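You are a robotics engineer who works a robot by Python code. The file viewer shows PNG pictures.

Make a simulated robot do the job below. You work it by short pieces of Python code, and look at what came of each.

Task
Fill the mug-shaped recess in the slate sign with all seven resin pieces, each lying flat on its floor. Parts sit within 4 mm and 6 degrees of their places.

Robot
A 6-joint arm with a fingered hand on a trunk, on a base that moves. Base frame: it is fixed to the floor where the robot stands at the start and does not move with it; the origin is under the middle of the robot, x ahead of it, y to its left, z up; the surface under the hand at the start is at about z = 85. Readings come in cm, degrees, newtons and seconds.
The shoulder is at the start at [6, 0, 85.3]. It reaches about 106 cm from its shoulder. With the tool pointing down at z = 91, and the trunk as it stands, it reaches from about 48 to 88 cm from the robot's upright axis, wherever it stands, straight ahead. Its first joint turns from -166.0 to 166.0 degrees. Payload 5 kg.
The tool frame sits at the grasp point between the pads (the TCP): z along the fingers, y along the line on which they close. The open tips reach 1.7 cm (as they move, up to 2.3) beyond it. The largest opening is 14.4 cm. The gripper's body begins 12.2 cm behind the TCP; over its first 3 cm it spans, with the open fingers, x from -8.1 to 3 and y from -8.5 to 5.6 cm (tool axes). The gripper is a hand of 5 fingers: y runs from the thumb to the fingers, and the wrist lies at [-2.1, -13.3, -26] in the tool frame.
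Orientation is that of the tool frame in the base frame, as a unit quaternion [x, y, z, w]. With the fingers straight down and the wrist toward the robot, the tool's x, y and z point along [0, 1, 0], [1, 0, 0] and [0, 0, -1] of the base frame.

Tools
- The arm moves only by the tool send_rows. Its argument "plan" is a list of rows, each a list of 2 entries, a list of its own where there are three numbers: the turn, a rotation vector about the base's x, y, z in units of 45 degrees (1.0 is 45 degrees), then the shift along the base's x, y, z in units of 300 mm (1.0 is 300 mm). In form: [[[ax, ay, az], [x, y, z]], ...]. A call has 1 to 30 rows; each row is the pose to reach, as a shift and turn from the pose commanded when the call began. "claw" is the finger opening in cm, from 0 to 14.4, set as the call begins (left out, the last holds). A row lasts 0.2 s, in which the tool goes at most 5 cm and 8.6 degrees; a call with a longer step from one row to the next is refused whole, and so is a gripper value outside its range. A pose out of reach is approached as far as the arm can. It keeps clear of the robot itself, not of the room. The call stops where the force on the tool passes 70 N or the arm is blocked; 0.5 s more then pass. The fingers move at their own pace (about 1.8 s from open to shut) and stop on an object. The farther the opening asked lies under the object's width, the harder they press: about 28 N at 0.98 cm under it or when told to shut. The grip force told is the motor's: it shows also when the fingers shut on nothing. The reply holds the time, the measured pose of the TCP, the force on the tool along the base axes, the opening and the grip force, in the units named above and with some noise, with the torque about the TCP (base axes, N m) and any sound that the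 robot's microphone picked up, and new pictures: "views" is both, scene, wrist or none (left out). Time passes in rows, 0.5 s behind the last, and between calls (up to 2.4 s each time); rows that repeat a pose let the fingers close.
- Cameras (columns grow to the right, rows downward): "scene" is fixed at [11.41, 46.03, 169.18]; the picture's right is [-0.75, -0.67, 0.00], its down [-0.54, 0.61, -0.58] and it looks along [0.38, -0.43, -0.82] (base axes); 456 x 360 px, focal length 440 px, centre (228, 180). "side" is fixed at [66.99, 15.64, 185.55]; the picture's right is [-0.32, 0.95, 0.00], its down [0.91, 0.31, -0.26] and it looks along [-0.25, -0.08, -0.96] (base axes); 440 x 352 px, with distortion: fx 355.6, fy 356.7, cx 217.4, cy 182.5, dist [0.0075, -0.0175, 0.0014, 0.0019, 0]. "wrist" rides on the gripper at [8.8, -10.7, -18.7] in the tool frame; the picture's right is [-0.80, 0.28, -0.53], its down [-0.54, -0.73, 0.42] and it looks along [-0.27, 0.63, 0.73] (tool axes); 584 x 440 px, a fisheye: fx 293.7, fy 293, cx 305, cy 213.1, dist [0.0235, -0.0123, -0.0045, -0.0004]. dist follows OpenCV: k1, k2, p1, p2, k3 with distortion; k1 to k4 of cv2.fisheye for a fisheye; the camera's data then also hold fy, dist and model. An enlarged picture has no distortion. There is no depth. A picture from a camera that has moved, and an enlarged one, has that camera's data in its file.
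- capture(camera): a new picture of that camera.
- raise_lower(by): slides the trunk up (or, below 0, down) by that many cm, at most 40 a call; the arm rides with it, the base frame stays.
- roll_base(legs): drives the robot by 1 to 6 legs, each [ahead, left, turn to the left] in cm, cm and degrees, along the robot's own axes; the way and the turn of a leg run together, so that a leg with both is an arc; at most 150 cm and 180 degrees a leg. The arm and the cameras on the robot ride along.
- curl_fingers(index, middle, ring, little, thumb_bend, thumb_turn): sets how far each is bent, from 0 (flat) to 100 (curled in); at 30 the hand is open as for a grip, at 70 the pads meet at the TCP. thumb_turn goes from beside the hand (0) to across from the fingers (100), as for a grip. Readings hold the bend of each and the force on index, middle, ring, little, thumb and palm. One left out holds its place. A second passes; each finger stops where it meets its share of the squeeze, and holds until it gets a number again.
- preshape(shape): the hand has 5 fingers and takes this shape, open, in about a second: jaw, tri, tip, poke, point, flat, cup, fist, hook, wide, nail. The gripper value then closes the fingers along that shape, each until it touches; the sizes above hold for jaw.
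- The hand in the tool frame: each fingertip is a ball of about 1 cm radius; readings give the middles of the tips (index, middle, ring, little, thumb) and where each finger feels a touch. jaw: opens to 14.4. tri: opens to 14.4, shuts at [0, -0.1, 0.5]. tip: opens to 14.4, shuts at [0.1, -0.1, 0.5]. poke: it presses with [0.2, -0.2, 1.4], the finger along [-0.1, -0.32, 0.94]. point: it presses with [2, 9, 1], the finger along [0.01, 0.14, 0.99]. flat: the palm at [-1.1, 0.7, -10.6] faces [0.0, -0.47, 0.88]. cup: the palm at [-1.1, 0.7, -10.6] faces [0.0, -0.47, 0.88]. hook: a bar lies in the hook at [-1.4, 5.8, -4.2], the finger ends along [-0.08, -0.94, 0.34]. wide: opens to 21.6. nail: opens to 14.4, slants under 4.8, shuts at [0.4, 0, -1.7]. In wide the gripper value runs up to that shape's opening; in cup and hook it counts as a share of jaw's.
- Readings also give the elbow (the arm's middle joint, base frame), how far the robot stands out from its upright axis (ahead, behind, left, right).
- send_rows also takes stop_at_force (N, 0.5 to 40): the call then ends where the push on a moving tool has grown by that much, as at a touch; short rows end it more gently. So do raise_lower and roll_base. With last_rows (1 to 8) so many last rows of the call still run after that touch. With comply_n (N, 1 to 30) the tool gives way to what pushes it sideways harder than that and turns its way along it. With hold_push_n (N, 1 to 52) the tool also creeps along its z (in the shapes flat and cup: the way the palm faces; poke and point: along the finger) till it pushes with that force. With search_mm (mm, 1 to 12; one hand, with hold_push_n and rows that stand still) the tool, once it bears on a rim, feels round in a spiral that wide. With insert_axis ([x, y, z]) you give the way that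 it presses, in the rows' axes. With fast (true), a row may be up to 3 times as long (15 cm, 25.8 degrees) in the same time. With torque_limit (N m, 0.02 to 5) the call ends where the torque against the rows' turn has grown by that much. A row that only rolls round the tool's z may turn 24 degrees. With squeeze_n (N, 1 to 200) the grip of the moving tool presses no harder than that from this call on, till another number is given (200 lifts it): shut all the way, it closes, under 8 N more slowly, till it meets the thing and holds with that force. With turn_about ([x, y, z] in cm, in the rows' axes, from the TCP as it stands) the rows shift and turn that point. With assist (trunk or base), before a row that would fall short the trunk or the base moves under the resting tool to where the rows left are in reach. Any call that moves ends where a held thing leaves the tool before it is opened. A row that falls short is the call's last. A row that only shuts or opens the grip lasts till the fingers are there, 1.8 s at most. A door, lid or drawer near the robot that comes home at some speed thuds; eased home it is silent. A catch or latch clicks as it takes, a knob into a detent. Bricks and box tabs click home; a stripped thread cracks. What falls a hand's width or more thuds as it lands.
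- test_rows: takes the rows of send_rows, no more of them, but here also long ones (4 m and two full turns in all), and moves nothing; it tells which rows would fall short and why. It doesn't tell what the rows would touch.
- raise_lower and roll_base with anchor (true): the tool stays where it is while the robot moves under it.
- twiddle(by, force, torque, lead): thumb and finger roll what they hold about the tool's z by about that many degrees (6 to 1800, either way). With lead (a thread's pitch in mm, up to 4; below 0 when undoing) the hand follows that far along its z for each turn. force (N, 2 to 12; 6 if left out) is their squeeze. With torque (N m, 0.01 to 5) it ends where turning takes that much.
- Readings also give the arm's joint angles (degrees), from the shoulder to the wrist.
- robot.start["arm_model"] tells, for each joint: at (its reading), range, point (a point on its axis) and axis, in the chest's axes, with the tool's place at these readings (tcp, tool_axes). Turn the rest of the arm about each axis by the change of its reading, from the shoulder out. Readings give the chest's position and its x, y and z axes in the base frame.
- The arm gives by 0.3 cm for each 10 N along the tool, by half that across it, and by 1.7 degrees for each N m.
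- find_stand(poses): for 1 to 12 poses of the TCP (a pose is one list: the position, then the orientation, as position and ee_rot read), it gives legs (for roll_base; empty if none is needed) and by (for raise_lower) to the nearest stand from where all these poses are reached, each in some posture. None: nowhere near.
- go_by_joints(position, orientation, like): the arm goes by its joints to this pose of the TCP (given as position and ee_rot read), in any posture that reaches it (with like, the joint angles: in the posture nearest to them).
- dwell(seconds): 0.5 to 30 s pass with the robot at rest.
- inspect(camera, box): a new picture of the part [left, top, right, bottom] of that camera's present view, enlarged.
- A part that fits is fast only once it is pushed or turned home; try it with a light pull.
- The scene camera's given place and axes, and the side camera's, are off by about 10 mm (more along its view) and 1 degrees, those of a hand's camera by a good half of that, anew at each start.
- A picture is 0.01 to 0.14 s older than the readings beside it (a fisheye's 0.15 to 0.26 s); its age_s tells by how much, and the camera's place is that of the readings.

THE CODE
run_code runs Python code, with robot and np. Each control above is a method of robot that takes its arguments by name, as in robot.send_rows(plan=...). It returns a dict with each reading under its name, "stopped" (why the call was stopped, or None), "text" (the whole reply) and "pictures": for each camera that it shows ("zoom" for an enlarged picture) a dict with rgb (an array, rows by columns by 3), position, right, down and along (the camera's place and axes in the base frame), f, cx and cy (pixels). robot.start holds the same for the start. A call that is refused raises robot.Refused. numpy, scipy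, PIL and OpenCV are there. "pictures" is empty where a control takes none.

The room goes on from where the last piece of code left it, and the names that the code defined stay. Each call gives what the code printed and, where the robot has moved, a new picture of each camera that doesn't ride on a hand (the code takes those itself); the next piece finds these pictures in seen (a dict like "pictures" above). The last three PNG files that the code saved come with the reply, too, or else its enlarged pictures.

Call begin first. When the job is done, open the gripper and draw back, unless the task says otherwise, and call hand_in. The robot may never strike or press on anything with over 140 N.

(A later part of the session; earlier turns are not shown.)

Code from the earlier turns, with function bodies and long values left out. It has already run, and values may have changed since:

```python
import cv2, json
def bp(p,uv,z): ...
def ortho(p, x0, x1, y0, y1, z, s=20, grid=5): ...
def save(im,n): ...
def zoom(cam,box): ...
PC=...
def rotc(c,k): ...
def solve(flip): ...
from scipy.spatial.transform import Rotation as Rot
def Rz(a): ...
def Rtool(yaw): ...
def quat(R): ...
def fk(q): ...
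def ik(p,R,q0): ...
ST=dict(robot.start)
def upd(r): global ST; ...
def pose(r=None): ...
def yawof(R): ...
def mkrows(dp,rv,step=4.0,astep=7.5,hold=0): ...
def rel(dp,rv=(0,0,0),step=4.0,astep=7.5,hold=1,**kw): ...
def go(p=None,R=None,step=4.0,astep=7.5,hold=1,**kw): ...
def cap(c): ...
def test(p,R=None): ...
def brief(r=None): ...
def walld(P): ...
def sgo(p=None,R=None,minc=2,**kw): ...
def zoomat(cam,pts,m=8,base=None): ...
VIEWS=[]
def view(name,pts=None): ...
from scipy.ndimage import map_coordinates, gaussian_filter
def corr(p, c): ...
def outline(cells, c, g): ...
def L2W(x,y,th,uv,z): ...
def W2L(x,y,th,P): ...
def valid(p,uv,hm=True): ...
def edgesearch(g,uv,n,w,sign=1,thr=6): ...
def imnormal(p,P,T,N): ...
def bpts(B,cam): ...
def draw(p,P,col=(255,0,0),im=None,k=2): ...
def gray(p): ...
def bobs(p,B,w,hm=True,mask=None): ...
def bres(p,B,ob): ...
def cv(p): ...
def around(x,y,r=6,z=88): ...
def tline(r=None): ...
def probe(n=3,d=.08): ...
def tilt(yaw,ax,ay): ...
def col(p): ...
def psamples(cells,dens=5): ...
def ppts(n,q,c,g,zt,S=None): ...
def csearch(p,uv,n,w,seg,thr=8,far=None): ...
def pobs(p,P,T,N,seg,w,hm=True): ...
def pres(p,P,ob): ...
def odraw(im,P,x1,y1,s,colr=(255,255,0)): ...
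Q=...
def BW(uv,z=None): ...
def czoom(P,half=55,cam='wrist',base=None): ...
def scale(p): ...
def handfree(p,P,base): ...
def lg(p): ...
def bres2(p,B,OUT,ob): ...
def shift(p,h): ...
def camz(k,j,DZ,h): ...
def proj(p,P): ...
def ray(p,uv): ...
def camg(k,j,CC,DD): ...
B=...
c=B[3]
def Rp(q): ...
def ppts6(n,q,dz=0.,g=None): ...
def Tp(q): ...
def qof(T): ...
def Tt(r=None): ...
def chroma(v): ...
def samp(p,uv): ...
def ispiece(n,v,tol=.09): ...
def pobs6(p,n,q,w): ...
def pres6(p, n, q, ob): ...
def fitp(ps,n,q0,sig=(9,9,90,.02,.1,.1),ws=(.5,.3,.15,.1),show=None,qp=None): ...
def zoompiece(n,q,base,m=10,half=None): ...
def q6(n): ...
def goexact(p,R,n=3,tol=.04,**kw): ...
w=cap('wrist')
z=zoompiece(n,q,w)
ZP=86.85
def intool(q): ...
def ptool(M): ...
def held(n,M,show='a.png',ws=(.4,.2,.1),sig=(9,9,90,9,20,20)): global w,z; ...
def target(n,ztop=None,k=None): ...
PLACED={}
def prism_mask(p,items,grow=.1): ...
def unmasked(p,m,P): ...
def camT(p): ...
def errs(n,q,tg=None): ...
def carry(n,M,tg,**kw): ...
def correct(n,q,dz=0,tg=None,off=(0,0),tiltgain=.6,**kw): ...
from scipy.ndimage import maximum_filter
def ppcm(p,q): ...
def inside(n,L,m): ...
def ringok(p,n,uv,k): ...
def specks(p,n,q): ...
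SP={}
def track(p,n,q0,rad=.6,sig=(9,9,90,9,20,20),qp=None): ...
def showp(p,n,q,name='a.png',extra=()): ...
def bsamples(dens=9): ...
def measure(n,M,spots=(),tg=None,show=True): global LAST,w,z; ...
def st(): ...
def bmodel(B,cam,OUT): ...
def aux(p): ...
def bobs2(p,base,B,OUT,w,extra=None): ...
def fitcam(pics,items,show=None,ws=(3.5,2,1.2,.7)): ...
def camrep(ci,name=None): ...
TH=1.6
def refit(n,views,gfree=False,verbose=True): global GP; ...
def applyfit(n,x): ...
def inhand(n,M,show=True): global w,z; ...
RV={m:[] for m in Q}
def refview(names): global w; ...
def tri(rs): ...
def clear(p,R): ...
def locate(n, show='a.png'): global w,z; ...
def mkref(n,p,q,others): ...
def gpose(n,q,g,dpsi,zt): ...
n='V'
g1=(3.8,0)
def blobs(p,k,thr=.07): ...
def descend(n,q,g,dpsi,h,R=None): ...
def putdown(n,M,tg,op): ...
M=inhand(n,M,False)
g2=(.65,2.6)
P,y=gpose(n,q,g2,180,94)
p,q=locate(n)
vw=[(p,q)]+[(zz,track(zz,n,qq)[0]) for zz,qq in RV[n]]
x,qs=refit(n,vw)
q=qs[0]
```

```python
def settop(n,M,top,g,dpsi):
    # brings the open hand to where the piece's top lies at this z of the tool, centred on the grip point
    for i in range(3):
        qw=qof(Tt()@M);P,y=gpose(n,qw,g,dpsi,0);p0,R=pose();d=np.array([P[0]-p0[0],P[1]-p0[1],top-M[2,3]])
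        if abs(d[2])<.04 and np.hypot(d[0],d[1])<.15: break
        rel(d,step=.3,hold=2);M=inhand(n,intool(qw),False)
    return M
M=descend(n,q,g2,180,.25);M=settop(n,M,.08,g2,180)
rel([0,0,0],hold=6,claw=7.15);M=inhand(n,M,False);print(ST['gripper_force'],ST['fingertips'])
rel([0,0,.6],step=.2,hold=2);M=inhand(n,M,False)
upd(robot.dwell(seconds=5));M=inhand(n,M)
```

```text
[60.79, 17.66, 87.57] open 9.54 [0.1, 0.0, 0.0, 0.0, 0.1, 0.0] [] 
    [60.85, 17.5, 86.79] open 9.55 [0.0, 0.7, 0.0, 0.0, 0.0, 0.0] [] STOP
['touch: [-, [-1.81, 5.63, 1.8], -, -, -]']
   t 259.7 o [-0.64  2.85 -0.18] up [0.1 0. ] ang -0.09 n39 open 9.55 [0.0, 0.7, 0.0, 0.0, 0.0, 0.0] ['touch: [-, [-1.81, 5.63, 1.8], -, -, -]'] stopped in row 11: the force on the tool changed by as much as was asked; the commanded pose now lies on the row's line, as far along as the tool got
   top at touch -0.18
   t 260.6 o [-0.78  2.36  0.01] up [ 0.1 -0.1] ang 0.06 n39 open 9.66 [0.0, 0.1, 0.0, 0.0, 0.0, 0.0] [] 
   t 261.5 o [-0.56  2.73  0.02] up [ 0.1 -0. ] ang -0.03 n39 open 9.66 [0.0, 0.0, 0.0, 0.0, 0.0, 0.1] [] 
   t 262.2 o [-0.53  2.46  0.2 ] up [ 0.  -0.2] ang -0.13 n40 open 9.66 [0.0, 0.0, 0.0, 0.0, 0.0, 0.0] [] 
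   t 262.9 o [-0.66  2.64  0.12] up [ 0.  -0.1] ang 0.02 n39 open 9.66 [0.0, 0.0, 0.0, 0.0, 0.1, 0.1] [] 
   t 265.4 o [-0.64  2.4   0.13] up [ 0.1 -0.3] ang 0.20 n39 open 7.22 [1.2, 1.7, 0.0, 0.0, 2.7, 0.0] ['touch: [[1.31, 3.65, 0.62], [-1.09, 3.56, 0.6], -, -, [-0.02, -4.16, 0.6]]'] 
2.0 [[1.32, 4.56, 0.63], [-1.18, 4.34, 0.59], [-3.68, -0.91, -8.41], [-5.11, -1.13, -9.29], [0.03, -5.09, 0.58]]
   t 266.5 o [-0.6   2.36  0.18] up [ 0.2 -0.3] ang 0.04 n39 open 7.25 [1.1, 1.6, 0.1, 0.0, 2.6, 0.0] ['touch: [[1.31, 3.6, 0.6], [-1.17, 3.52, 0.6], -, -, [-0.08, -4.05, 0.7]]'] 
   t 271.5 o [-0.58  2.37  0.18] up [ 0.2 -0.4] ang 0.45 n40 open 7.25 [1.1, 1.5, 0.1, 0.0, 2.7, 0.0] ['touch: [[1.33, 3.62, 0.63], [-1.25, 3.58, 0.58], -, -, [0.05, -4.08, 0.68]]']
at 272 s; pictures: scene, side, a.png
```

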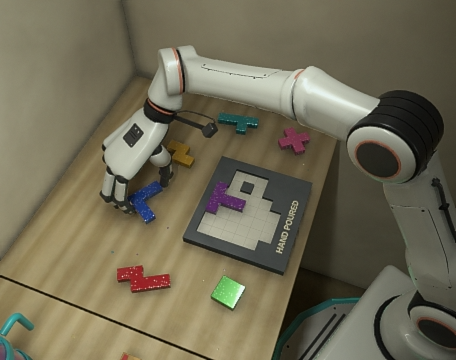

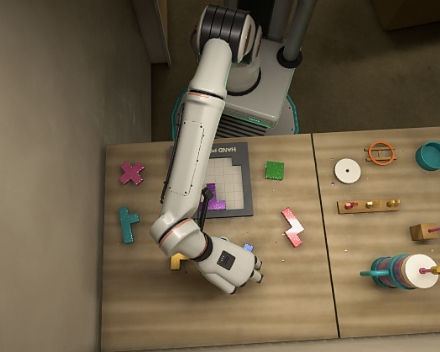

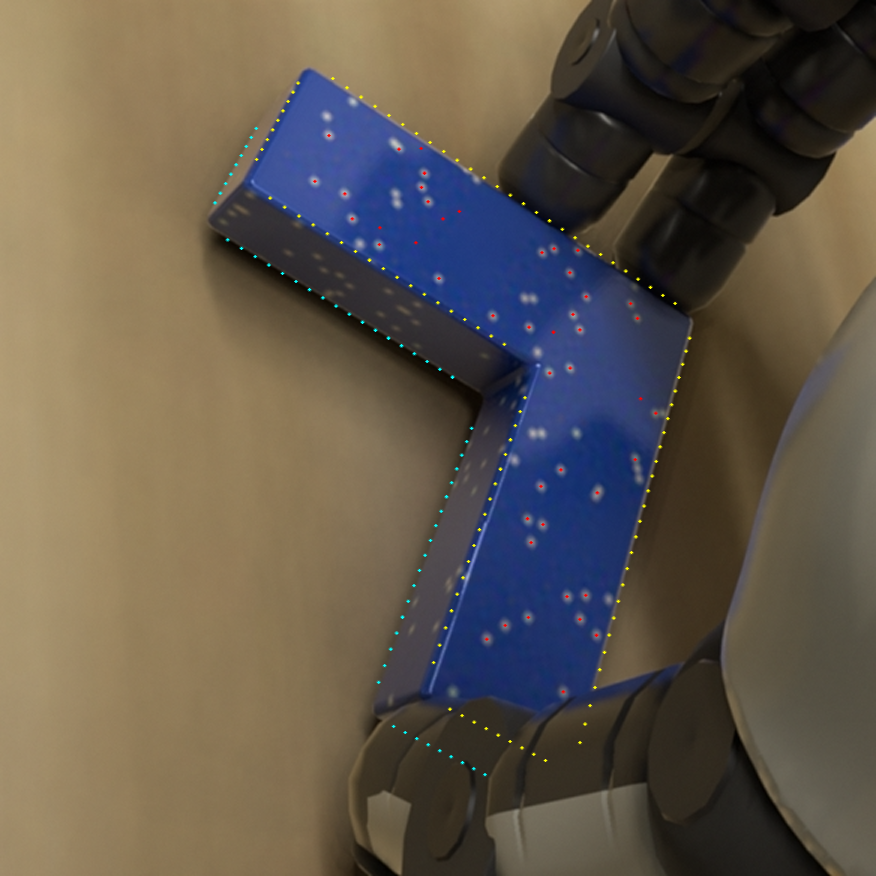

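```python
rel([0,0,4],step=.8,hold=0)
carry(n,M,target(n,91.6),step=1.5,astep=4);carry(n,M,target(n,90.4),step=.6,hold=2);st()
SPV=[(1,4),(2,1)]
M,q,e=measure(n,M,SPV)
def tcpb(): return (LAST['X']@Tt())[:3,3]
TR=[]
def trial(du,dv,dz,**kw):
    global M,q,e
    a=tcpb();r0=pose()[0];ya=yawof((LAST['X']@Tt())[:3,:3]);rel(L2W(0,0,B[2],[du,dv],dz)[0],**kw);M,q,e=measure(n,M,SPV,show=False);d=tcpb()-a;dr=pose()[0]-r0
    print('      asked',(du,dv,dz),'got',np.round(np.r_[W2L(0,0,B[2],d)[0],d[2]],3).tolist(),'yaw %.2f'%(yawof((LAST['X']@Tt())[:3,:3])-ya),'read',np.round(np.r_[W2L(0,0,B[2],dr)[0],dr[2]],2).tolist(),ST['chest position'])
for d in ((0,0,0),(.05,0,0),(.05,0,0),(-.05,0,0),(0,.05,0),(0,-.05,0),(0,0,-.1),(0,0,-.1)): trial(*d,hold=2)
```

```text
[46.46, -0.94, 90.46] open 7.19 [1.3, 1.4, 0.0, 0.0, 2.4, 0.0] ['mean force: [0.52, 0.16, -0.62]'] 
V: du 0.105 dv 0.059 dth 0.12 bottom over floor 2.07 tilt [-1.1 -0.3] | o [-0.64  2.26  0.2 ] up [ 1.3 -0.1] ang 0.38 n39/46 med0.002 | cam n828 med0.36 off [0.17 0.06 0.11 0.12]
V: du 0.101 dv 0.042 dth 0.12 bottom over floor 1.97 tilt [-1.1 -0.3] | o [-0.64  2.26  0.19] up [ 1.3 -0.1] ang 0.38 n38/46 med0.002 | cam n817 med0.40 off [ 0.16  0.06 -0.01  0.12]
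      asked (0, 0, 0) got [-0.004, -0.019, -0.109] yaw 0.00 read [-0.0, -0.01, 0.01] [-5.88, 0.09, 95.18]
V: du 0.131 dv -0.002 dth 0.11 bottom over floor 2.02 tilt [-1.1 -0.4] | o [-0.64  2.26  0.2 ] up [ 1.3 -0.1] ang 0.38 n39/46 med0.002 | cam n820 med0.38 off [0.16 0.06 0.   0.12]
      asked (0.05, 0, 0) got [0.027, -0.046, 0.051] yaw 0.00 read [0.03, -0.04, 0.04] [-5.88, 0.09, 95.18]
V: du 0.256 dv -0.005 dth 0.12 bottom over floor 2.05 tilt [-1.2 -0.4] | o [-0.64  2.45  0.12] up [ 1.4 -0.2] ang 0.29 n38/46 med0.001 | cam n830 med0.37 off [-0.04 -0.05 -0.06  0.03]
      asked (0.05, 0, 0) got [0.127, -0.189, -0.034] yaw -0.09 read [0.11, 0.03, 0.02] [-5.88, 0.09, 95.18]
V: du 0.241 dv -0.001 dth 0.11 bottom over floor 2.03 tilt [-1.1 -0.4] | o [-0.65  2.32  0.08] up [ 1.3 -0.2] ang 0.37 n39/46 med0.002 | cam n832 med0.38 off [ 0.01 -0.05 -0.15  0.09]
      asked (-0.05, 0, 0) got [-0.029, 0.137, -0.065] yaw 0.06 read [-0.05, 0.09, 0.03] [-5.88, 0.09, 95.18]
V: du 0.142 dv 0.063 dth 0.11 bottom over floor 2.02 tilt [-1.1 -0.3] | o [-0.65  2.32  0.08] up [ 1.3 -0.2] ang 0.36 n39/46 med0.002 | cam n833 med0.35 off [-0.01  0.04 -0.2   0.09]
      asked (0, 0.05, 0) got [-0.097, 0.063, -0.009] yaw -0.01 read [-0.01, 0.06, 0.04] [-5.88, 0.09, 95.18]
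V: du 0.137 dv 0.063 dth 0.13 bottom over floor 2.01 tilt [-1.1 -0.3] | o [-0.65  2.31  0.08] up [ 1.3 -0.2] ang 0.35 n39/46 med0.002 | cam n831 med0.35 off [-0.01  0.04 -0.21  0.1 ]
      asked (0, -0.05, 0) got [-0.001, 0.008, -0.012] yaw 0.01 read [0.0, 0.0, 0.0] [-5.88, 0.09, 95.18]
V: du 0.163 dv 0.019 dth 0.13 bottom over floor 1.94 tilt [-1.1 -0.4] | o [-0.65  2.31  0.08] up [ 1.3 -0.2] ang 0.35 n39/46 med0.002 | cam n830 med0.39 off [-0.01  0.05 -0.21  0.1 ]
      asked (0, 0, -0.1) got [0.026, -0.044, -0.067] yaw 0.00 read [0.04, -0.05, -0.07] [-5.88, 0.09, 95.18]
V: du 0.189 dv -0.030 dth 0.12 bottom over floor 1.87 tilt [-1.2 -0.4] | o [-0.65  2.46  0.04] up [ 1.3 -0.2] ang 0.32 n39/46 med0.002 | cam n824 med0.42 off [-0.08 -0.06 -0.1   0.06]
      asked (0, 0, -0.1) got [0.022, -0.199, -0.121] yaw -0.04 read [-0.06, -0.09, -0.23] [-5.87, 0.09, 95.18]
at 284 s; pictures: scene, side, a.png
```

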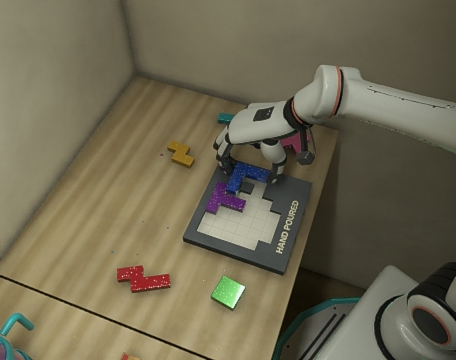

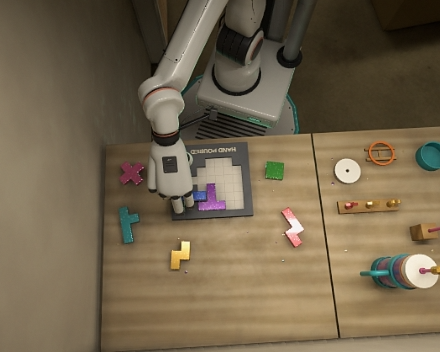

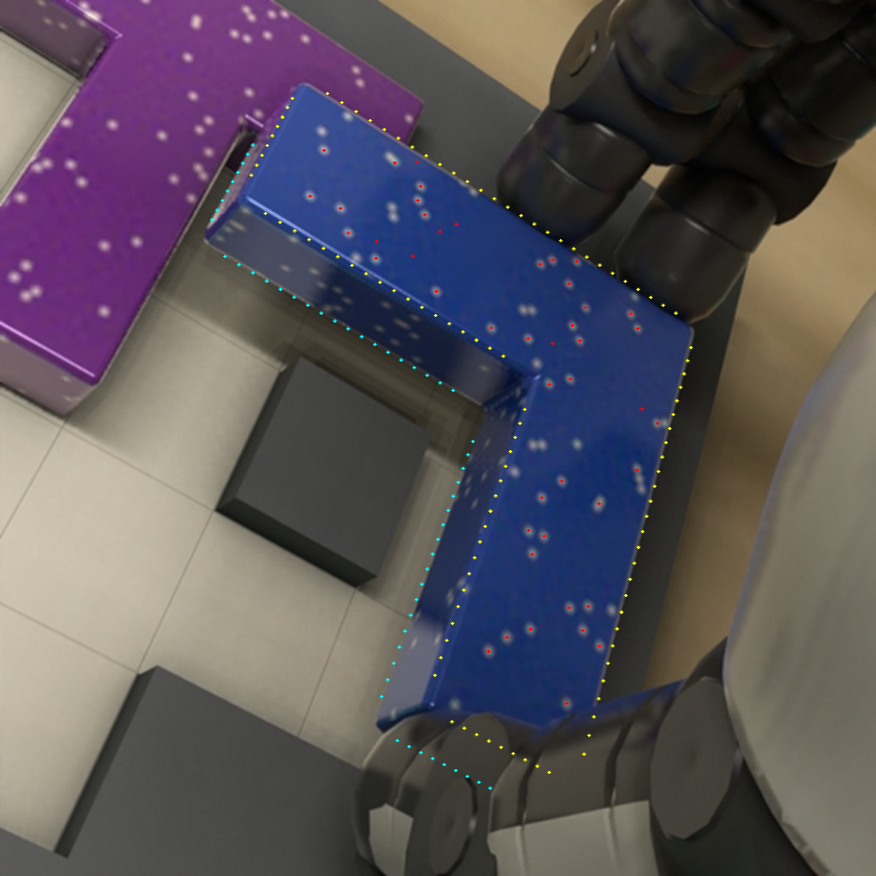

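```python
def ocamT(p):
    T=camT(p);U,_,Vt=np.linalg.svd(T[:3,:3]);T[:3,:3]=U@Vt;return T
Ms=[np.linalg.inv(Tt(v['st']))@ocamT(v['full']) for v in VIEWS]
TC=np.eye(4);TC[:3,3]=np.median([m[:3,3] for m in Ms],0);TC[:3,:3]=Rot.from_matrix([m[:3,:3] for m in Ms]).mean().as_matrix();print(TC,np.std([m[:3,3] for m in Ms],0))
def Tw(): return ocamT(w)@np.linalg.inv(TC)     # tool pose that belongs to the last wrist picture
def inhand(n,M,show=True):
    global w,z
    w=cap('wrist');q=qof(Tw()@M);z=zoompiece(n,q,w,14);q,inf=track(cv(z),n,q);M=np.linalg.inv(Tw())@Tp(q)
    print('   t',ST['clock'],ptool(M),'n%d'%inf['n'],'open',ST['opening'],ST['finger forces'],(ST['stopped'] or '')[:70])
    if show: showp(cv(z),n,q)
    return M
def measure(n,M,spots=(),tg=None,show=True):
    global w,z,LAST
    w=cap('wrist');q=qof(Tw()@M);z=zoompiece(n,q,w,14)
    q,inf=track(cv(z),n,q,rad=.9);M=np.linalg.inv(Tw())@Tp(q)
    zs=[czoom(BW(s_),60,base=w) for s_ in spots]
    d,ci=fitcam([w,z]+zs,[(n,q)]+[(a,b) for a,b in PLACED.items() if a!=n])
    X=camT(ci['ps'][0])@np.linalg.inv(camT(cv(w)));qb=qof(X@Tp(q));e=errs(n,qb,tg)
    print('%s: du %.3f dv %.3f dth %.2f up %.2f tilt %s | %s n%d | cam n%d med%.2f off %s | %s'%(n,*e,np.round(qb[4:],1),ptool(M),inf['n'],ci['n'],ci['med'],np.round((qb-q)[[0,1,3,2]],2),ST['finger forces']))
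    LAST=dict(X=X,q=qb,ci=ci,inf=inf,pz=ci['ps'][1],T=X@Tw())
    if show: showp(ci['ps'][1],n,qb)
    return M,qb,e
def correct(n,q,dz=0,tg=None,off=(0,0),tiltgain=.8,gain=1.,**kw):
    e=errs(n,q,tg);cen=(Tp(q)@np.r_[np.mean(PC[n],0)*c,-TH,1])[:3]
    rv=np.array([-q[4]*tiltgain,-q[5]*tiltgain,-e[2]*gain]);dR=Rot.from_rotvec(np.radians(rv)).as_matrix()
    p=LAST['T'][:3,3];dp=(dR-np.eye(3))@(p-cen)+L2W(0,0,B[2],gain*(np.array(off)-e[:2]),dz)[0]
    return rel(dp,rv,step=.15,hold=3,**kw)
def servo(n,spots,up,off=(0,0),tol=.04,nmax=6,tg=None,atol=.35):
    global M,q,e
    for i in range(nmax):
        if np.abs(e[:2]-off).max()<tol and abs(e[2])<atol and abs(e[3]-up)<.08 and np.abs(q[4:]).max()<.8: return True
        correct(n,q,dz=up-e[3],off=off,tg=tg,gain=1 if i==0 else .7,stop_at_force=3)
        M,q,e=measure(n,M,spots,tg=tg,show=False)
        if ST['stopped']: print(ST['stopped']);return False
    return False
M,q,e=measure(n,M,SPV,show=False)
print(servo(n,SPV,1.75,off=(.02,0)));showp(LAST['pz'],n,q)
```

```text
[[ -0.8   -0.54  -0.27   8.75]
 [  0.28  -0.73   0.63 -10.74]
 [ -0.53   0.42   0.73 -18.77]
 [  0.     0.     0.     1.  ]] [0.08 0.08 0.09]
V: du 0.187 dv -0.030 dth 0.12 up 1.87 tilt [-1.2 -0.4] | o [-0.63  2.34  0.19] up [ 1.4 -0.1] ang 0.25 n39 | cam n821 med0.41 off [-0.09 -0.06 -0.09  0.06] | [1.1, 1.3, 0.0, 0.1, 2.5, 0.0]
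V: du 0.037 dv 0.025 dth 0.13 up 1.73 tilt [-0.8 -0. ] | o [-0.63  2.34  0.19] up [ 1.4 -0.1] ang 0.24 n39 | cam n801 med0.40 off [ 0.09 -0.11 -0.05  0.07] | [1.2, 1.3, 0.0, 0.1, 2.5, 0.1]
True
at 285 s; pictures: scene, side, a.png
```

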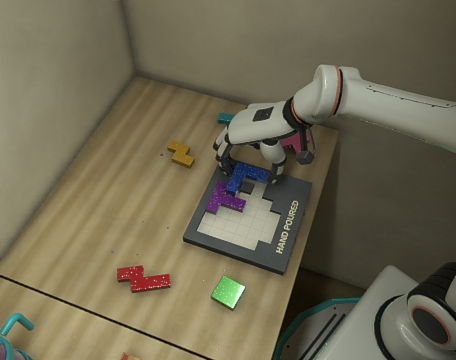

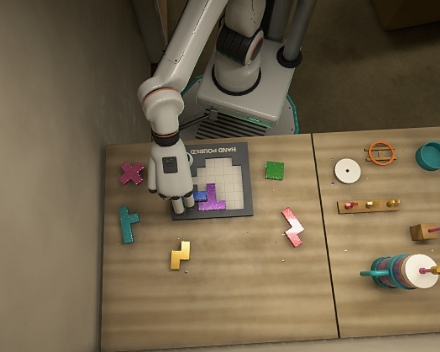

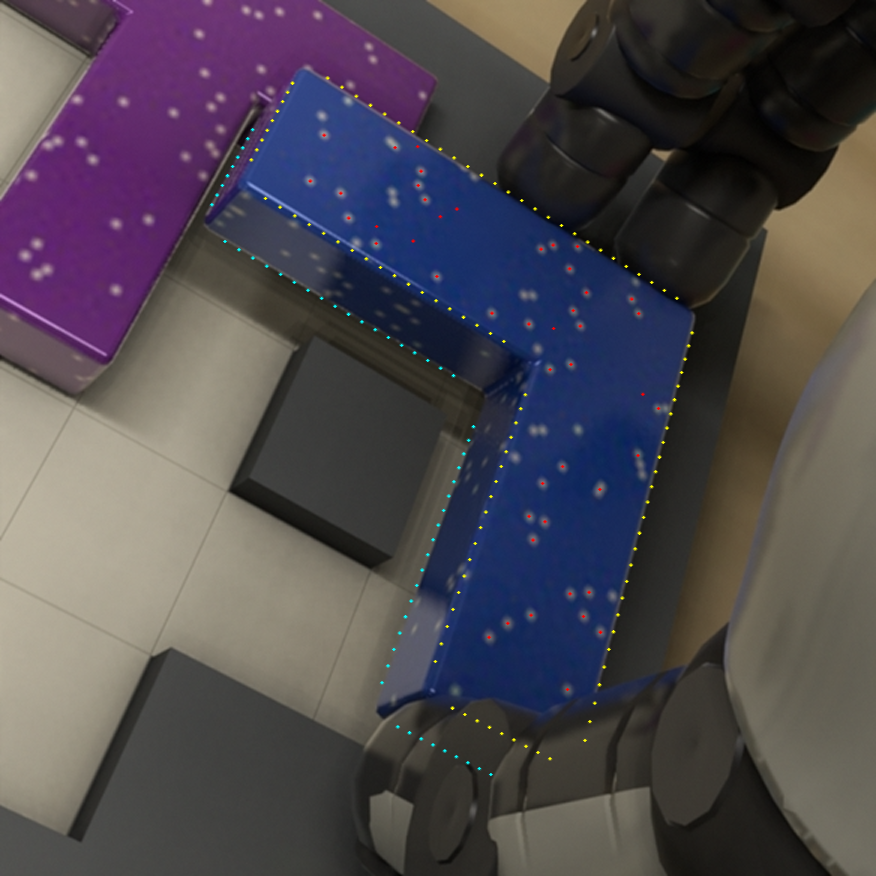

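```python
print(servo(n,SPV,1.3,off=(.01,0)))
print(servo(n,SPV,.92,off=(0,0),tol=.035))
showp(LAST['pz'],n,q)
```

```text
V: du 0.018 dv -0.011 dth 0.14 up 1.24 tilt [-0.1  0. ] | o [-0.63  2.34  0.19] up [ 1.4 -0.1] ang 0.25 n39 | cam n788 med0.37 off [ 0.05  0.07 -0.07  0.06] | [1.2, 1.3, 0.0, 0.0, 2.6, 0.0]
True
V: du 0.036 dv 0.045 dth -0.37 up 1.01 tilt [ 0.2 -0.3] | o [-0.63  2.34  0.19] up [ 1.4 -0.1] ang 0.25 n39 | cam n772 med0.36 off [ 0.02  0.02 -0.09  0.12] | [1.2, 1.2, 0.0, 0.1, 2.5, 0.0]
V: du -0.040 dv -0.026 dth -0.00 up 0.85 tilt [0.1 0.3] | o [-0.63  2.34  0.19] up [ 1.4 -0.1] ang 0.24 n39 | cam n767 med0.34 off [-0.05  0.   -0.04 -0.04] | [1.2, 1.3, 0.1, 0.0, 2.5, 0.1]
V: du -0.037 dv -0.019 dth -0.00 up 0.86 tilt [0.1 0.2] | o [-0.63  2.34  0.19] up [ 1.4 -0.1] ang 0.24 n39 | cam n766 med0.34 off [-0.03  0.   -0.03 -0.03] | [1.3, 1.3, 0.0, 0.0, 2.5, 0.0]
V: du 0.032 dv -0.016 dth -0.01 up 0.96 tilt [-0.3 -0.1] | o [-0.63  2.34  0.19] up [ 1.4 -0.1] ang 0.24 n39 | cam n764 med0.35 off [ 0.08 -0.01 -0.11  0.12] | [1.2, 1.3, 0.0, 0.0, 2.5, 0.0]
True
at 291 s; pictures: scene, side, a.png
```

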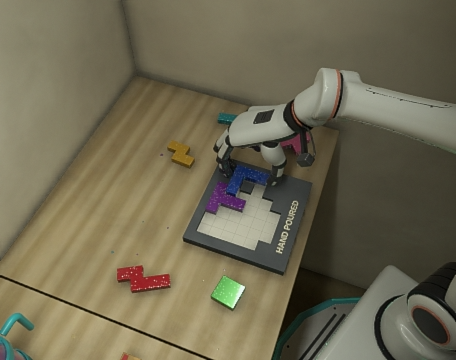

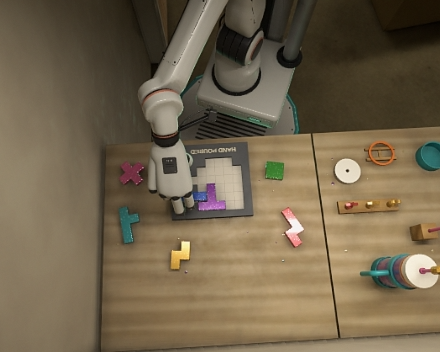

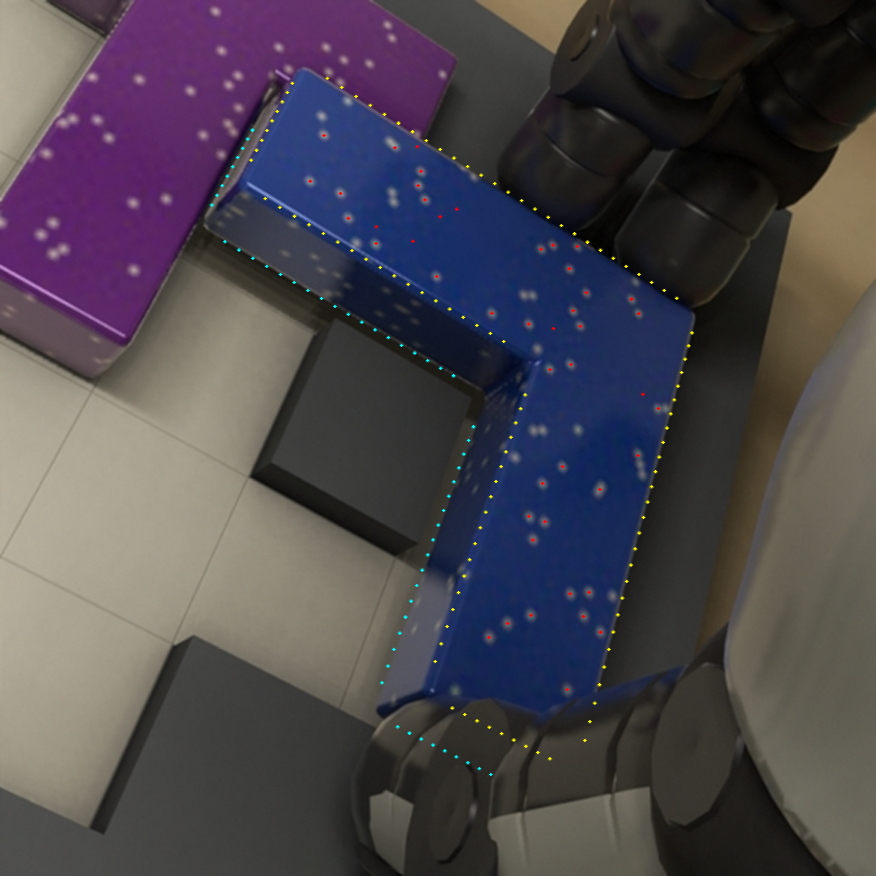

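```python
correct(n,q,dz=-.3,tiltgain=0,gain=.5,stop_at_force=2);st();M,q,e=measure(n,M,SPV,show=False)
if not ST['stopped']:
    rel([0,0,-.4],step=.05,hold=0,stop_at_force=2);st();print(tline());M,q,e=measure(n,M,SPV)
```

```text
[46.4, -0.99, 89.14] open 7.19 [1.3, 1.4, 0.0, 0.1, 2.5, 0.0] ['mean force: [0.31, -0.22, -0.52]'] 
V: du 0.062 dv 0.033 dth -0.02 up 0.65 tilt [-0.3 -0.1] | o [-0.63  2.34  0.19] up [ 1.5 -0.1] ang 0.25 n39 | cam n766 med0.41 off [-0.08 -0.06 -0.1   0.04] | [1.3, 1.4, 0.0, 0.1, 2.5, 0.0]
    [46.42, -0.96, 88.91] open 7.19 [1.2, 1.9, 0.0, 0.0, 2.5, 0.0] [] STOP
['touch: [[1.34, 3.5, 0.7], [-1.3, 3.72, 0.79], -, -, [0.04, -4.1, 0.63]]']
V: du 0.042 dv -0.013 dth -0.02 up 0.45 tilt [-0.5 -0.4] | o [-0.63  2.32  0.18] up [ 1.7 -0.2] ang 0.25 n39 | cam n748 med0.35 off [ 0.11 -0.01 -0.05  0.13] | [1.2, 1.9, 0.0, 0.0, 2.5, 0.0]
at 295 s; pictures: scene, side, a.png
```

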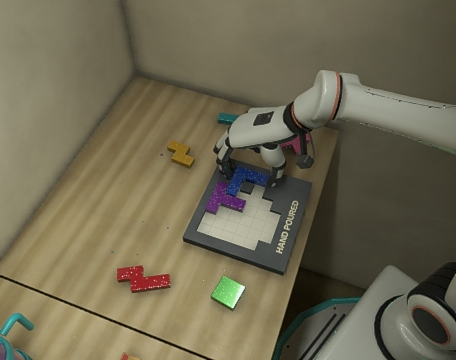

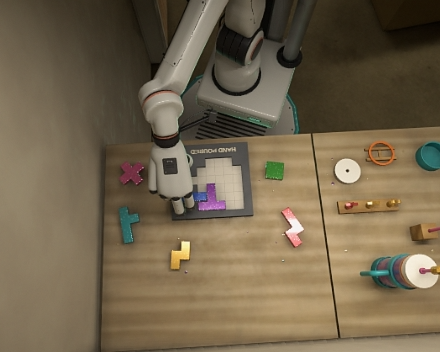

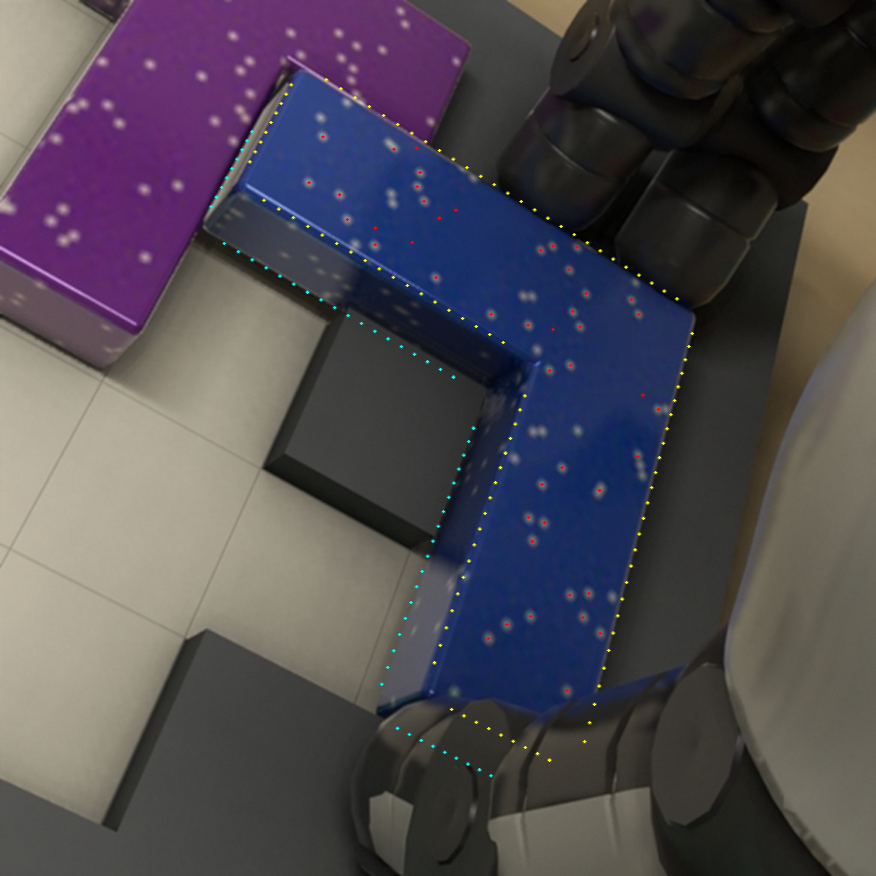

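```python
def release(n,op,spots):
    global M,q,e
    rel([0,0,.04],hold=0);rel([0,0,0],claw=op,hold=3);st()
    M2=M.copy();M2[2,3]+=max(0,e[3]);M,q,e=measure(n,M2,spots);PLACED[n]=q
def check(m):
    q_,inf=track(corr(cv(zoompiece(m,qof(np.linalg.inv(LAST['X'])@Tp(PLACED[m])),w,12)),LAST['d']),m,PLACED[m]);return q_,inf
release(n,8.4,SPV)
```

```text
[46.43, -0.96, 88.93] open 8.27 [0.0, 0.2, 0.0, 0.0, 0.0, 0.0] ['mean force: [-0.16, -0.11, 0.23]'] 
V: du 0.039 dv -0.052 dth 0.01 up -0.00 tilt [-0.1 -0. ] | o [-0.65  2.28  0.67] up [ 1.2 -0.1] ang 0.23 n38 | cam n733 med0.34 off [ 0.12 -0.01 -0.05  0.14] | [0.0, 0.2, 0.0, 0.0, 0.0, 0.0]
at 297 s; pictures: scene, side, a.png
```

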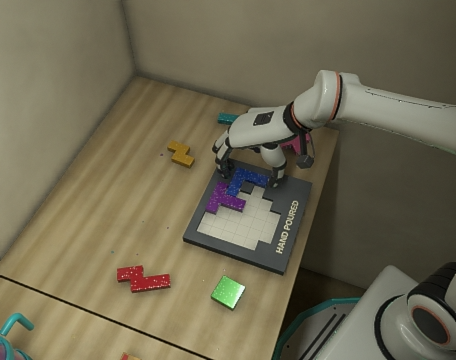

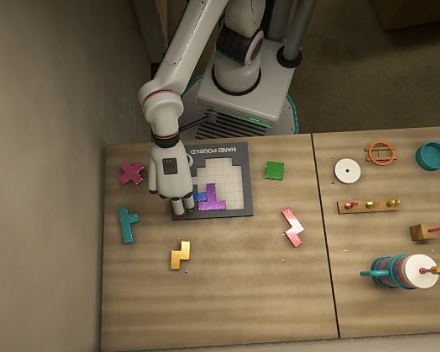

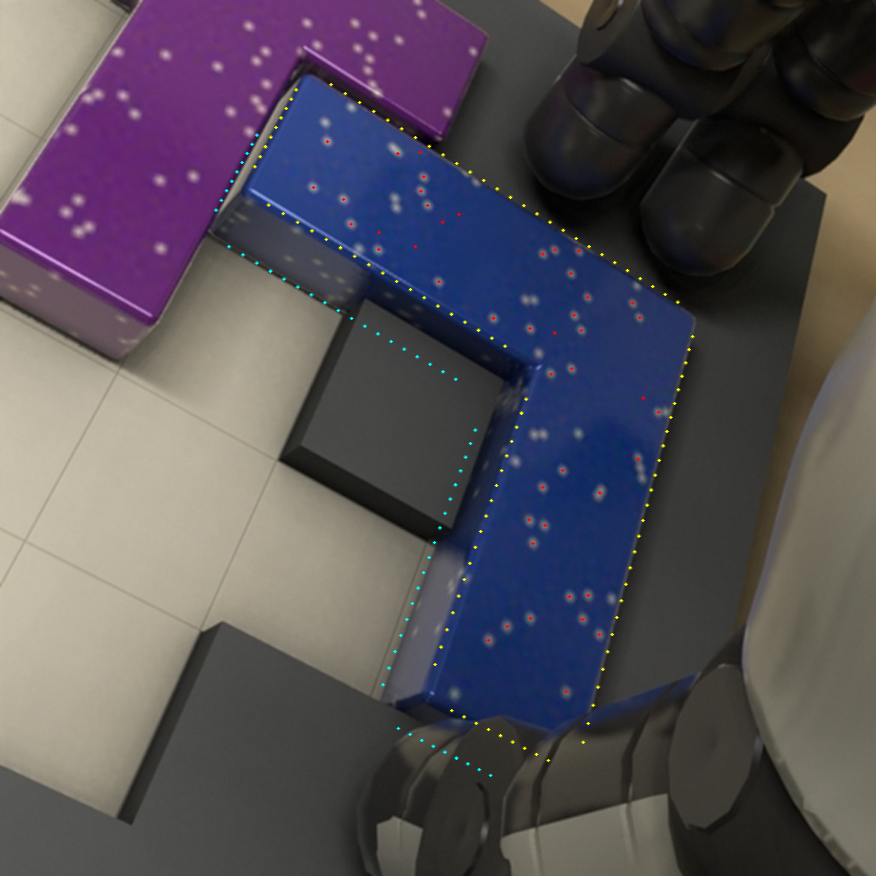

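```python
rel([0,0,1.5],step=.5,hold=0);rel([0,0,5],step=1.5)
upd(robot.preshape(shape='tip'));rel([0,0,0],claw=5.8,hold=2)
sgo([41,-15,96],-65,hold=3,step=3);ims=refview('XY')
n='X';q=q6(n);RX=lambda y:tilt(y,0,-15)
print(RX(15.7)[:,2],clear([q[0],q[1],87],RX(15.7)))
sgo([49,-10,96],RX(0),hold=1,step=3)
sgo([q[0],q[1],94],RX(q[2]+45),hold=1,step=2);sgo([q[0],q[1],89.6],RX(q[2]+45),hold=3,step=1.5);brief();print(ST['joint angles'],ST['fingertips'])
p,q=locate(n);q=mkref(n,p,q,RV[n]);print(q,len(SP[n]));showp(p,n,q)
save(np.hstack([cv2.resize(i,(600,600)) for i in ims]),'b.png')
```

```text
X [ 46.36 -18.05 -28.94  86.86  -0.03  -0.  ] 108 53
Y [ 57.66 -15.8   32.06  86.85  -0.02   0.01] 98 35
[ 0.07 -0.25 -0.97] 1.3230303322600023
Traceback (most recent call last):
  File "code58", line 8, in <module>
    sgo([q[0],q[1],94],RX(q[2]+45),hold=1,step=2);sgo([q[0],q[1],89.6],RX(q[2]+45),hold=3,step=1.5);brief();print(ST['joint angles'],ST['fingertips'])
    ~~~^^^^^^^^^^^^^^^^^^^^^^^^^^^^^^^^^^^^^^^^^^
  File "code9", line 17, in sgo
    assert c>minc,('wall',c)
           ^^^^^^
AssertionError: ('wall', np.float64(1.3229187389353858))
at 307 s; pictures: scene, side, 603_zoom.png, 604_zoom.png
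```

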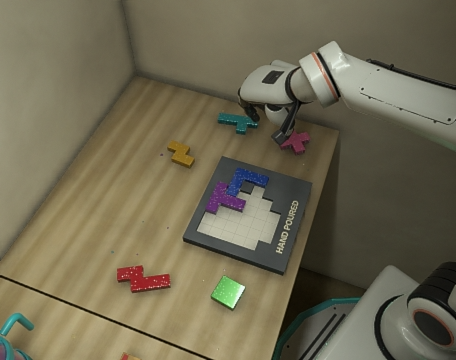

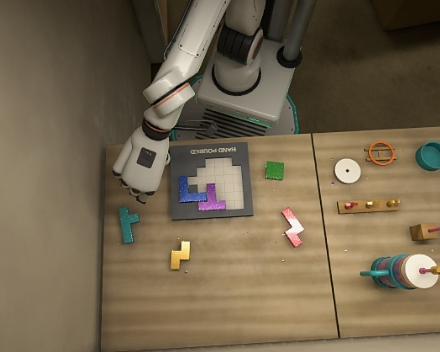

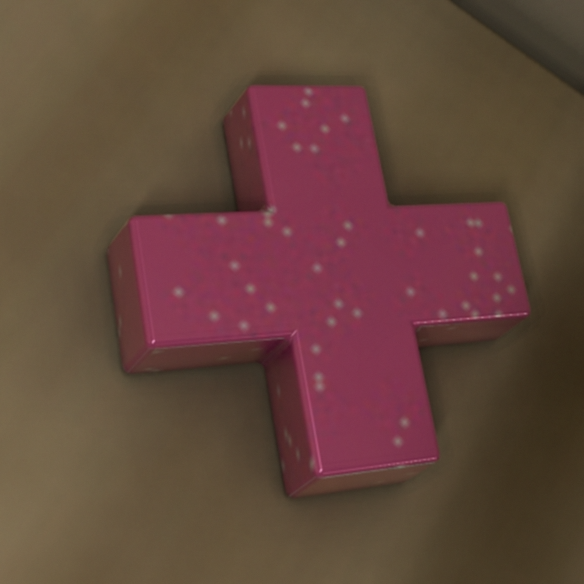

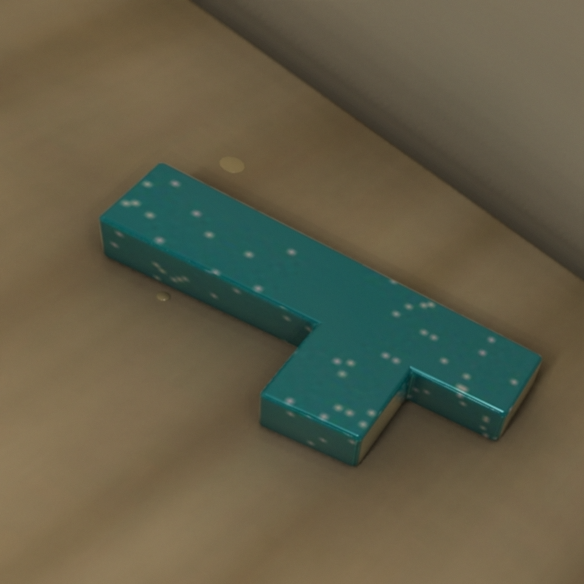

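```python
HB=np.array([[x,y,z] for x,y,zl in((3.4,5,-7),(1.5,7.3,-5),(-2,7.3,-5),(-5.5,4,-6),(-7,1,-6),(-8.2,1,-10),(-8.2,-2,-10),(-6.5,-9,-14),(3.4,-8,-7)) for z in(-18,zl)])
RX=lambda y:tilt(y,0,-18);print(clear([q[0],q[1],87],RX(15.7)))
sgo([q[0]-1,q[1]+3,94],RX(q[2]+45),hold=0,step=2);sgo([q[0],q[1],89.6],RX(q[2]+45),hold=3,step=.5,stop_at_force=4);brief();print(ST['joint angles'],ST['fingertips'])
p,q=locate(n);q=mkref(n,p,q,RV[n]);print(q,len(SP[n]));showp(p,n,q)
a=zoom('side',[90,110,200,220]);save(cv2.resize(a['rgb'],None,fx=1.6,fy=1.6),'b.png')
```

```text
2.621365967478526
t 311.6 p [ 46.42 -17.9   89.66] yaw 15.8 z [0.089, -0.295, -0.951] F [0.7, 0.5, 0.0] open 5.57 gf 0.1 ff [0.0, 0.0, 0.0, 0.1, 0.1, 0.0] stop None ['mean force: [-0.15, -0.06, -0.22]', "joints allow a turn about the tool's z of: [10.0, -100.0]"]
[26.3, -10.3, 0.0, 128.1, 22.2, 30.4, -78.7] [[0.12, 3.95, 0.62], [-1.37, -0.62, -6.76], [-3.44, -1.03, -7.83], [-5.2, -1.1, -8.74], [0.07, -4.06, 0.39]]
X edges [ 46.23 -18.05 -29.21  86.96   0.     0.  ] 94 med 0.009
   view [ 46.33 -17.92 -28.91  87.09  -0.11   0.02] 27 / 28 med 0.001
   [(3, 9, -0.2), (6, 6, -0.07), (7, 9, -0.15), (8, 9, 0.02), (10, 9, -0.02), (11, 9, -0.09)]
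   [(3, 9, 0.06), (5, 9, 0.11), (6, 9, -0.03), (7, 9, 0.01), (8, 8, 0.13), (10, 9, -0.01)]
  refit [-0.007, 0.004, -0.005, -0.084, 0.311] sd [0.004, 0.004, 0.061, 0.001, 0.142]
[ 46.28 -18.08 -29.21  86.91   0.     0.  ] 28
at 312 s; pictures: scene, side, a.png, b.png
```

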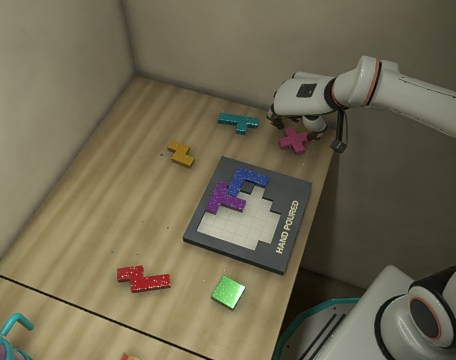

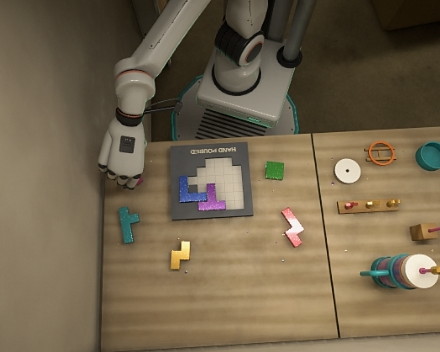

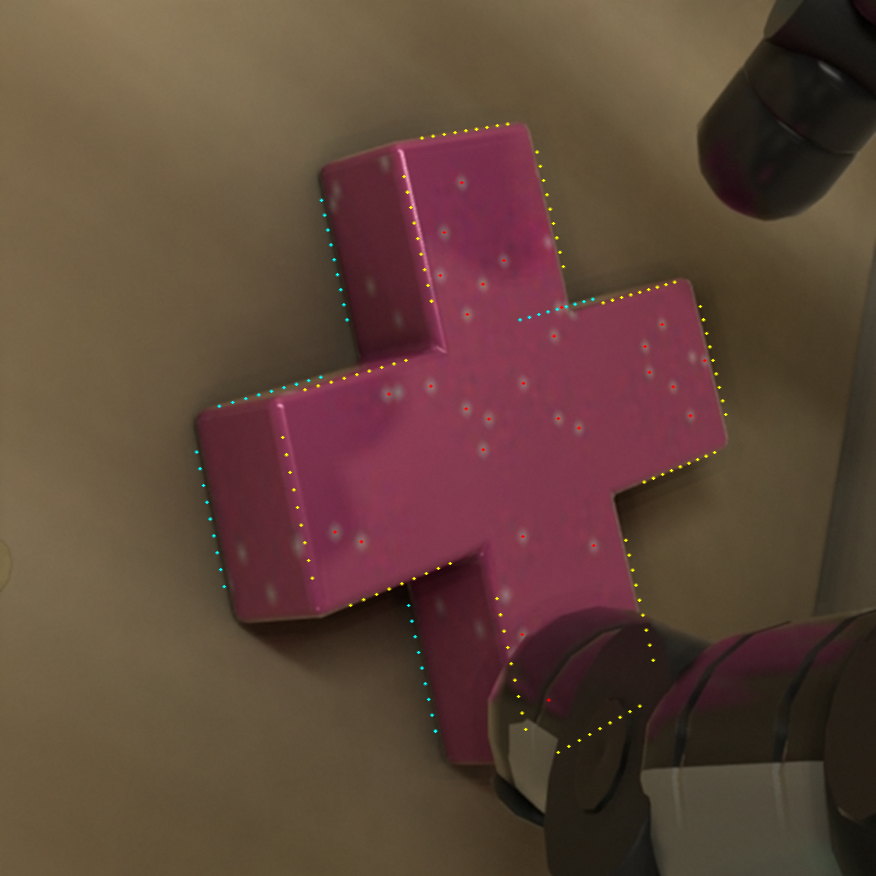

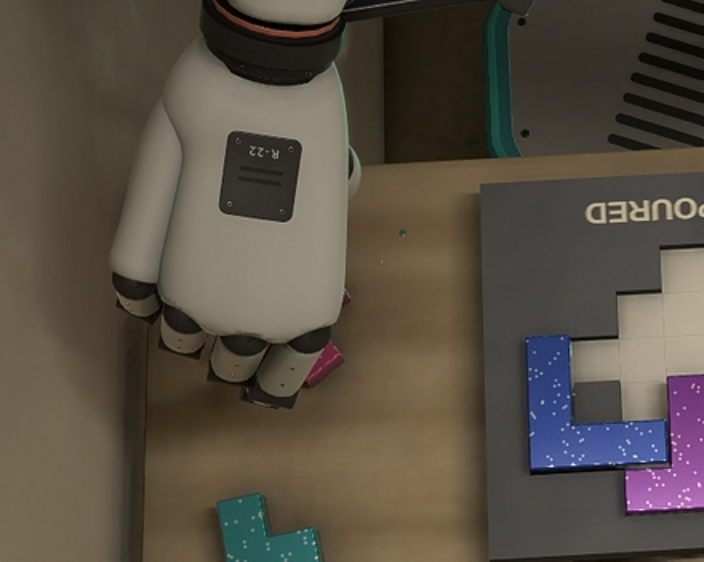

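```python
def seat(n,M,g,lvl,ax=0.,dpsi=None,tol=.05,nmax=4,first=.9):
    # puts the point between the pads over the grip point, lvl above the piece's top
    M=inhand(n,M,False)
    for i in range(nmax):
        T=Tw();qw=qof(T@M);A=(T@[ax,-.1,.2,1])[:3];G=L2W(*qw[:3],[g],qw[3]+lvl)[0];d=G-A
        dy=0 if dpsi is None else (qw[2]+dpsi-np.degrees(np.arctan2(T[1,1],T[0,1]))+180)%360-180
        print('     to go',d,'%.1f'%dy)
        if abs(d[2])<tol and np.hypot(d[0],d[1])<.15 and abs(dy)<1: break
        if d[2]<-1.2: d[2]+=first
        r=rel(d,(0,0,dy),step=.25,hold=2,stop_at_force=2.5);w_=cap('wrist')
        M=inhand(n,np.linalg.inv(ocamT(w_)@np.linalg.inv(TC))@Tp(qw),False)
        if r['stopped']: print(tline());break
    return M
def grip(n,M,start,fmin=2.4,nmax=5):
    for i in range(nmax):
        rel([0,0,0],hold=4,claw=start-.32*i);print('   claw %.2f'%(start-.32*i),ST['opening'],ST['finger forces'],ST['gripper_force'])
        if ST['finger forces'][4]>fmin: break
    print(tline(),ST['fingertips']);return inhand(n,M,False)
M=seat(n,np.linalg.inv(Tw())@Tp(q),(0,0),-.08,ax=.08,dpsi=45)
M=grip(n,M,4.1)
rel([0,0,.6],step=.2,hold=2);M=inhand(n,M,False)
upd(robot.dwell(seconds=4));M=inhand(n,M)
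```

```text
t 311.6 o [ 0.96 -0.23  2.52] up [-17.7   0.1] ang -133.65 n28 open 5.57 [0.0, 0.0, 0.0, 0.1, 0.1, 0.0] 
     to go [-0.15  0.08 -2.56] 0.1
   t 313.6 o [ 0.35 -0.07  0.94] up [-17.7   0.1] ang -133.62 n25 open 5.57 [0.0, 0.0, 0.0, 0.0, 0.1, 0.0] 
     to go [ 0.02  0.03 -0.87] 0.0
   t 315.0 o [-0.01 -0.1   0.19] up [-17.7   0.1] ang -133.66 n26 open 5.57 [0.1, 0.0, 0.1, 0.1, 0.0, 0.1] 
     to go [ 0.02 -0.08 -0.04] 0.1
   claw 4.10 3.95 [2.2, 0.0, 0.1, 0.0, 2.5, 0.0] 1.0
['mean force: [0.14, 0.18, 0.88]', 'touch: [[0.01, 2.23, 0.75], -, -, -, [0.12, -2.47, 0.66]]'] [[0.0, 2.99, 0.62], [-1.19, -0.66, -7.29], [-3.63, -0.96, -8.33], [-5.09, -1.11, -9.22], [-0.06, -3.12, 0.39]]
   t 317.3 o [ 0.06 -0.08  0.23] up [-17.8   0.1] ang -133.37 n26 open 3.95 [2.2, 0.0, 0.1, 0.0, 2.5, 0.0] 
   t 318.6 o [ 0.23 -0.1   0.71] up [-17.7   0.1] ang -132.75 n25 open 4.05 [0.0, 0.0, 0.1, 0.1, 0.0, 0.0] stopped in row 5: the held thing left the tool; the commanded pose is 
   t 322.6 o [ 0.23 -0.1   0.69] up [-17.7   0.1] ang -132.74 n25 open 4.05 [0.0, 0.0, 0.1, 0.0, 0.0, 0.1]
at 323 s; pictures: scene, side, a.png
```

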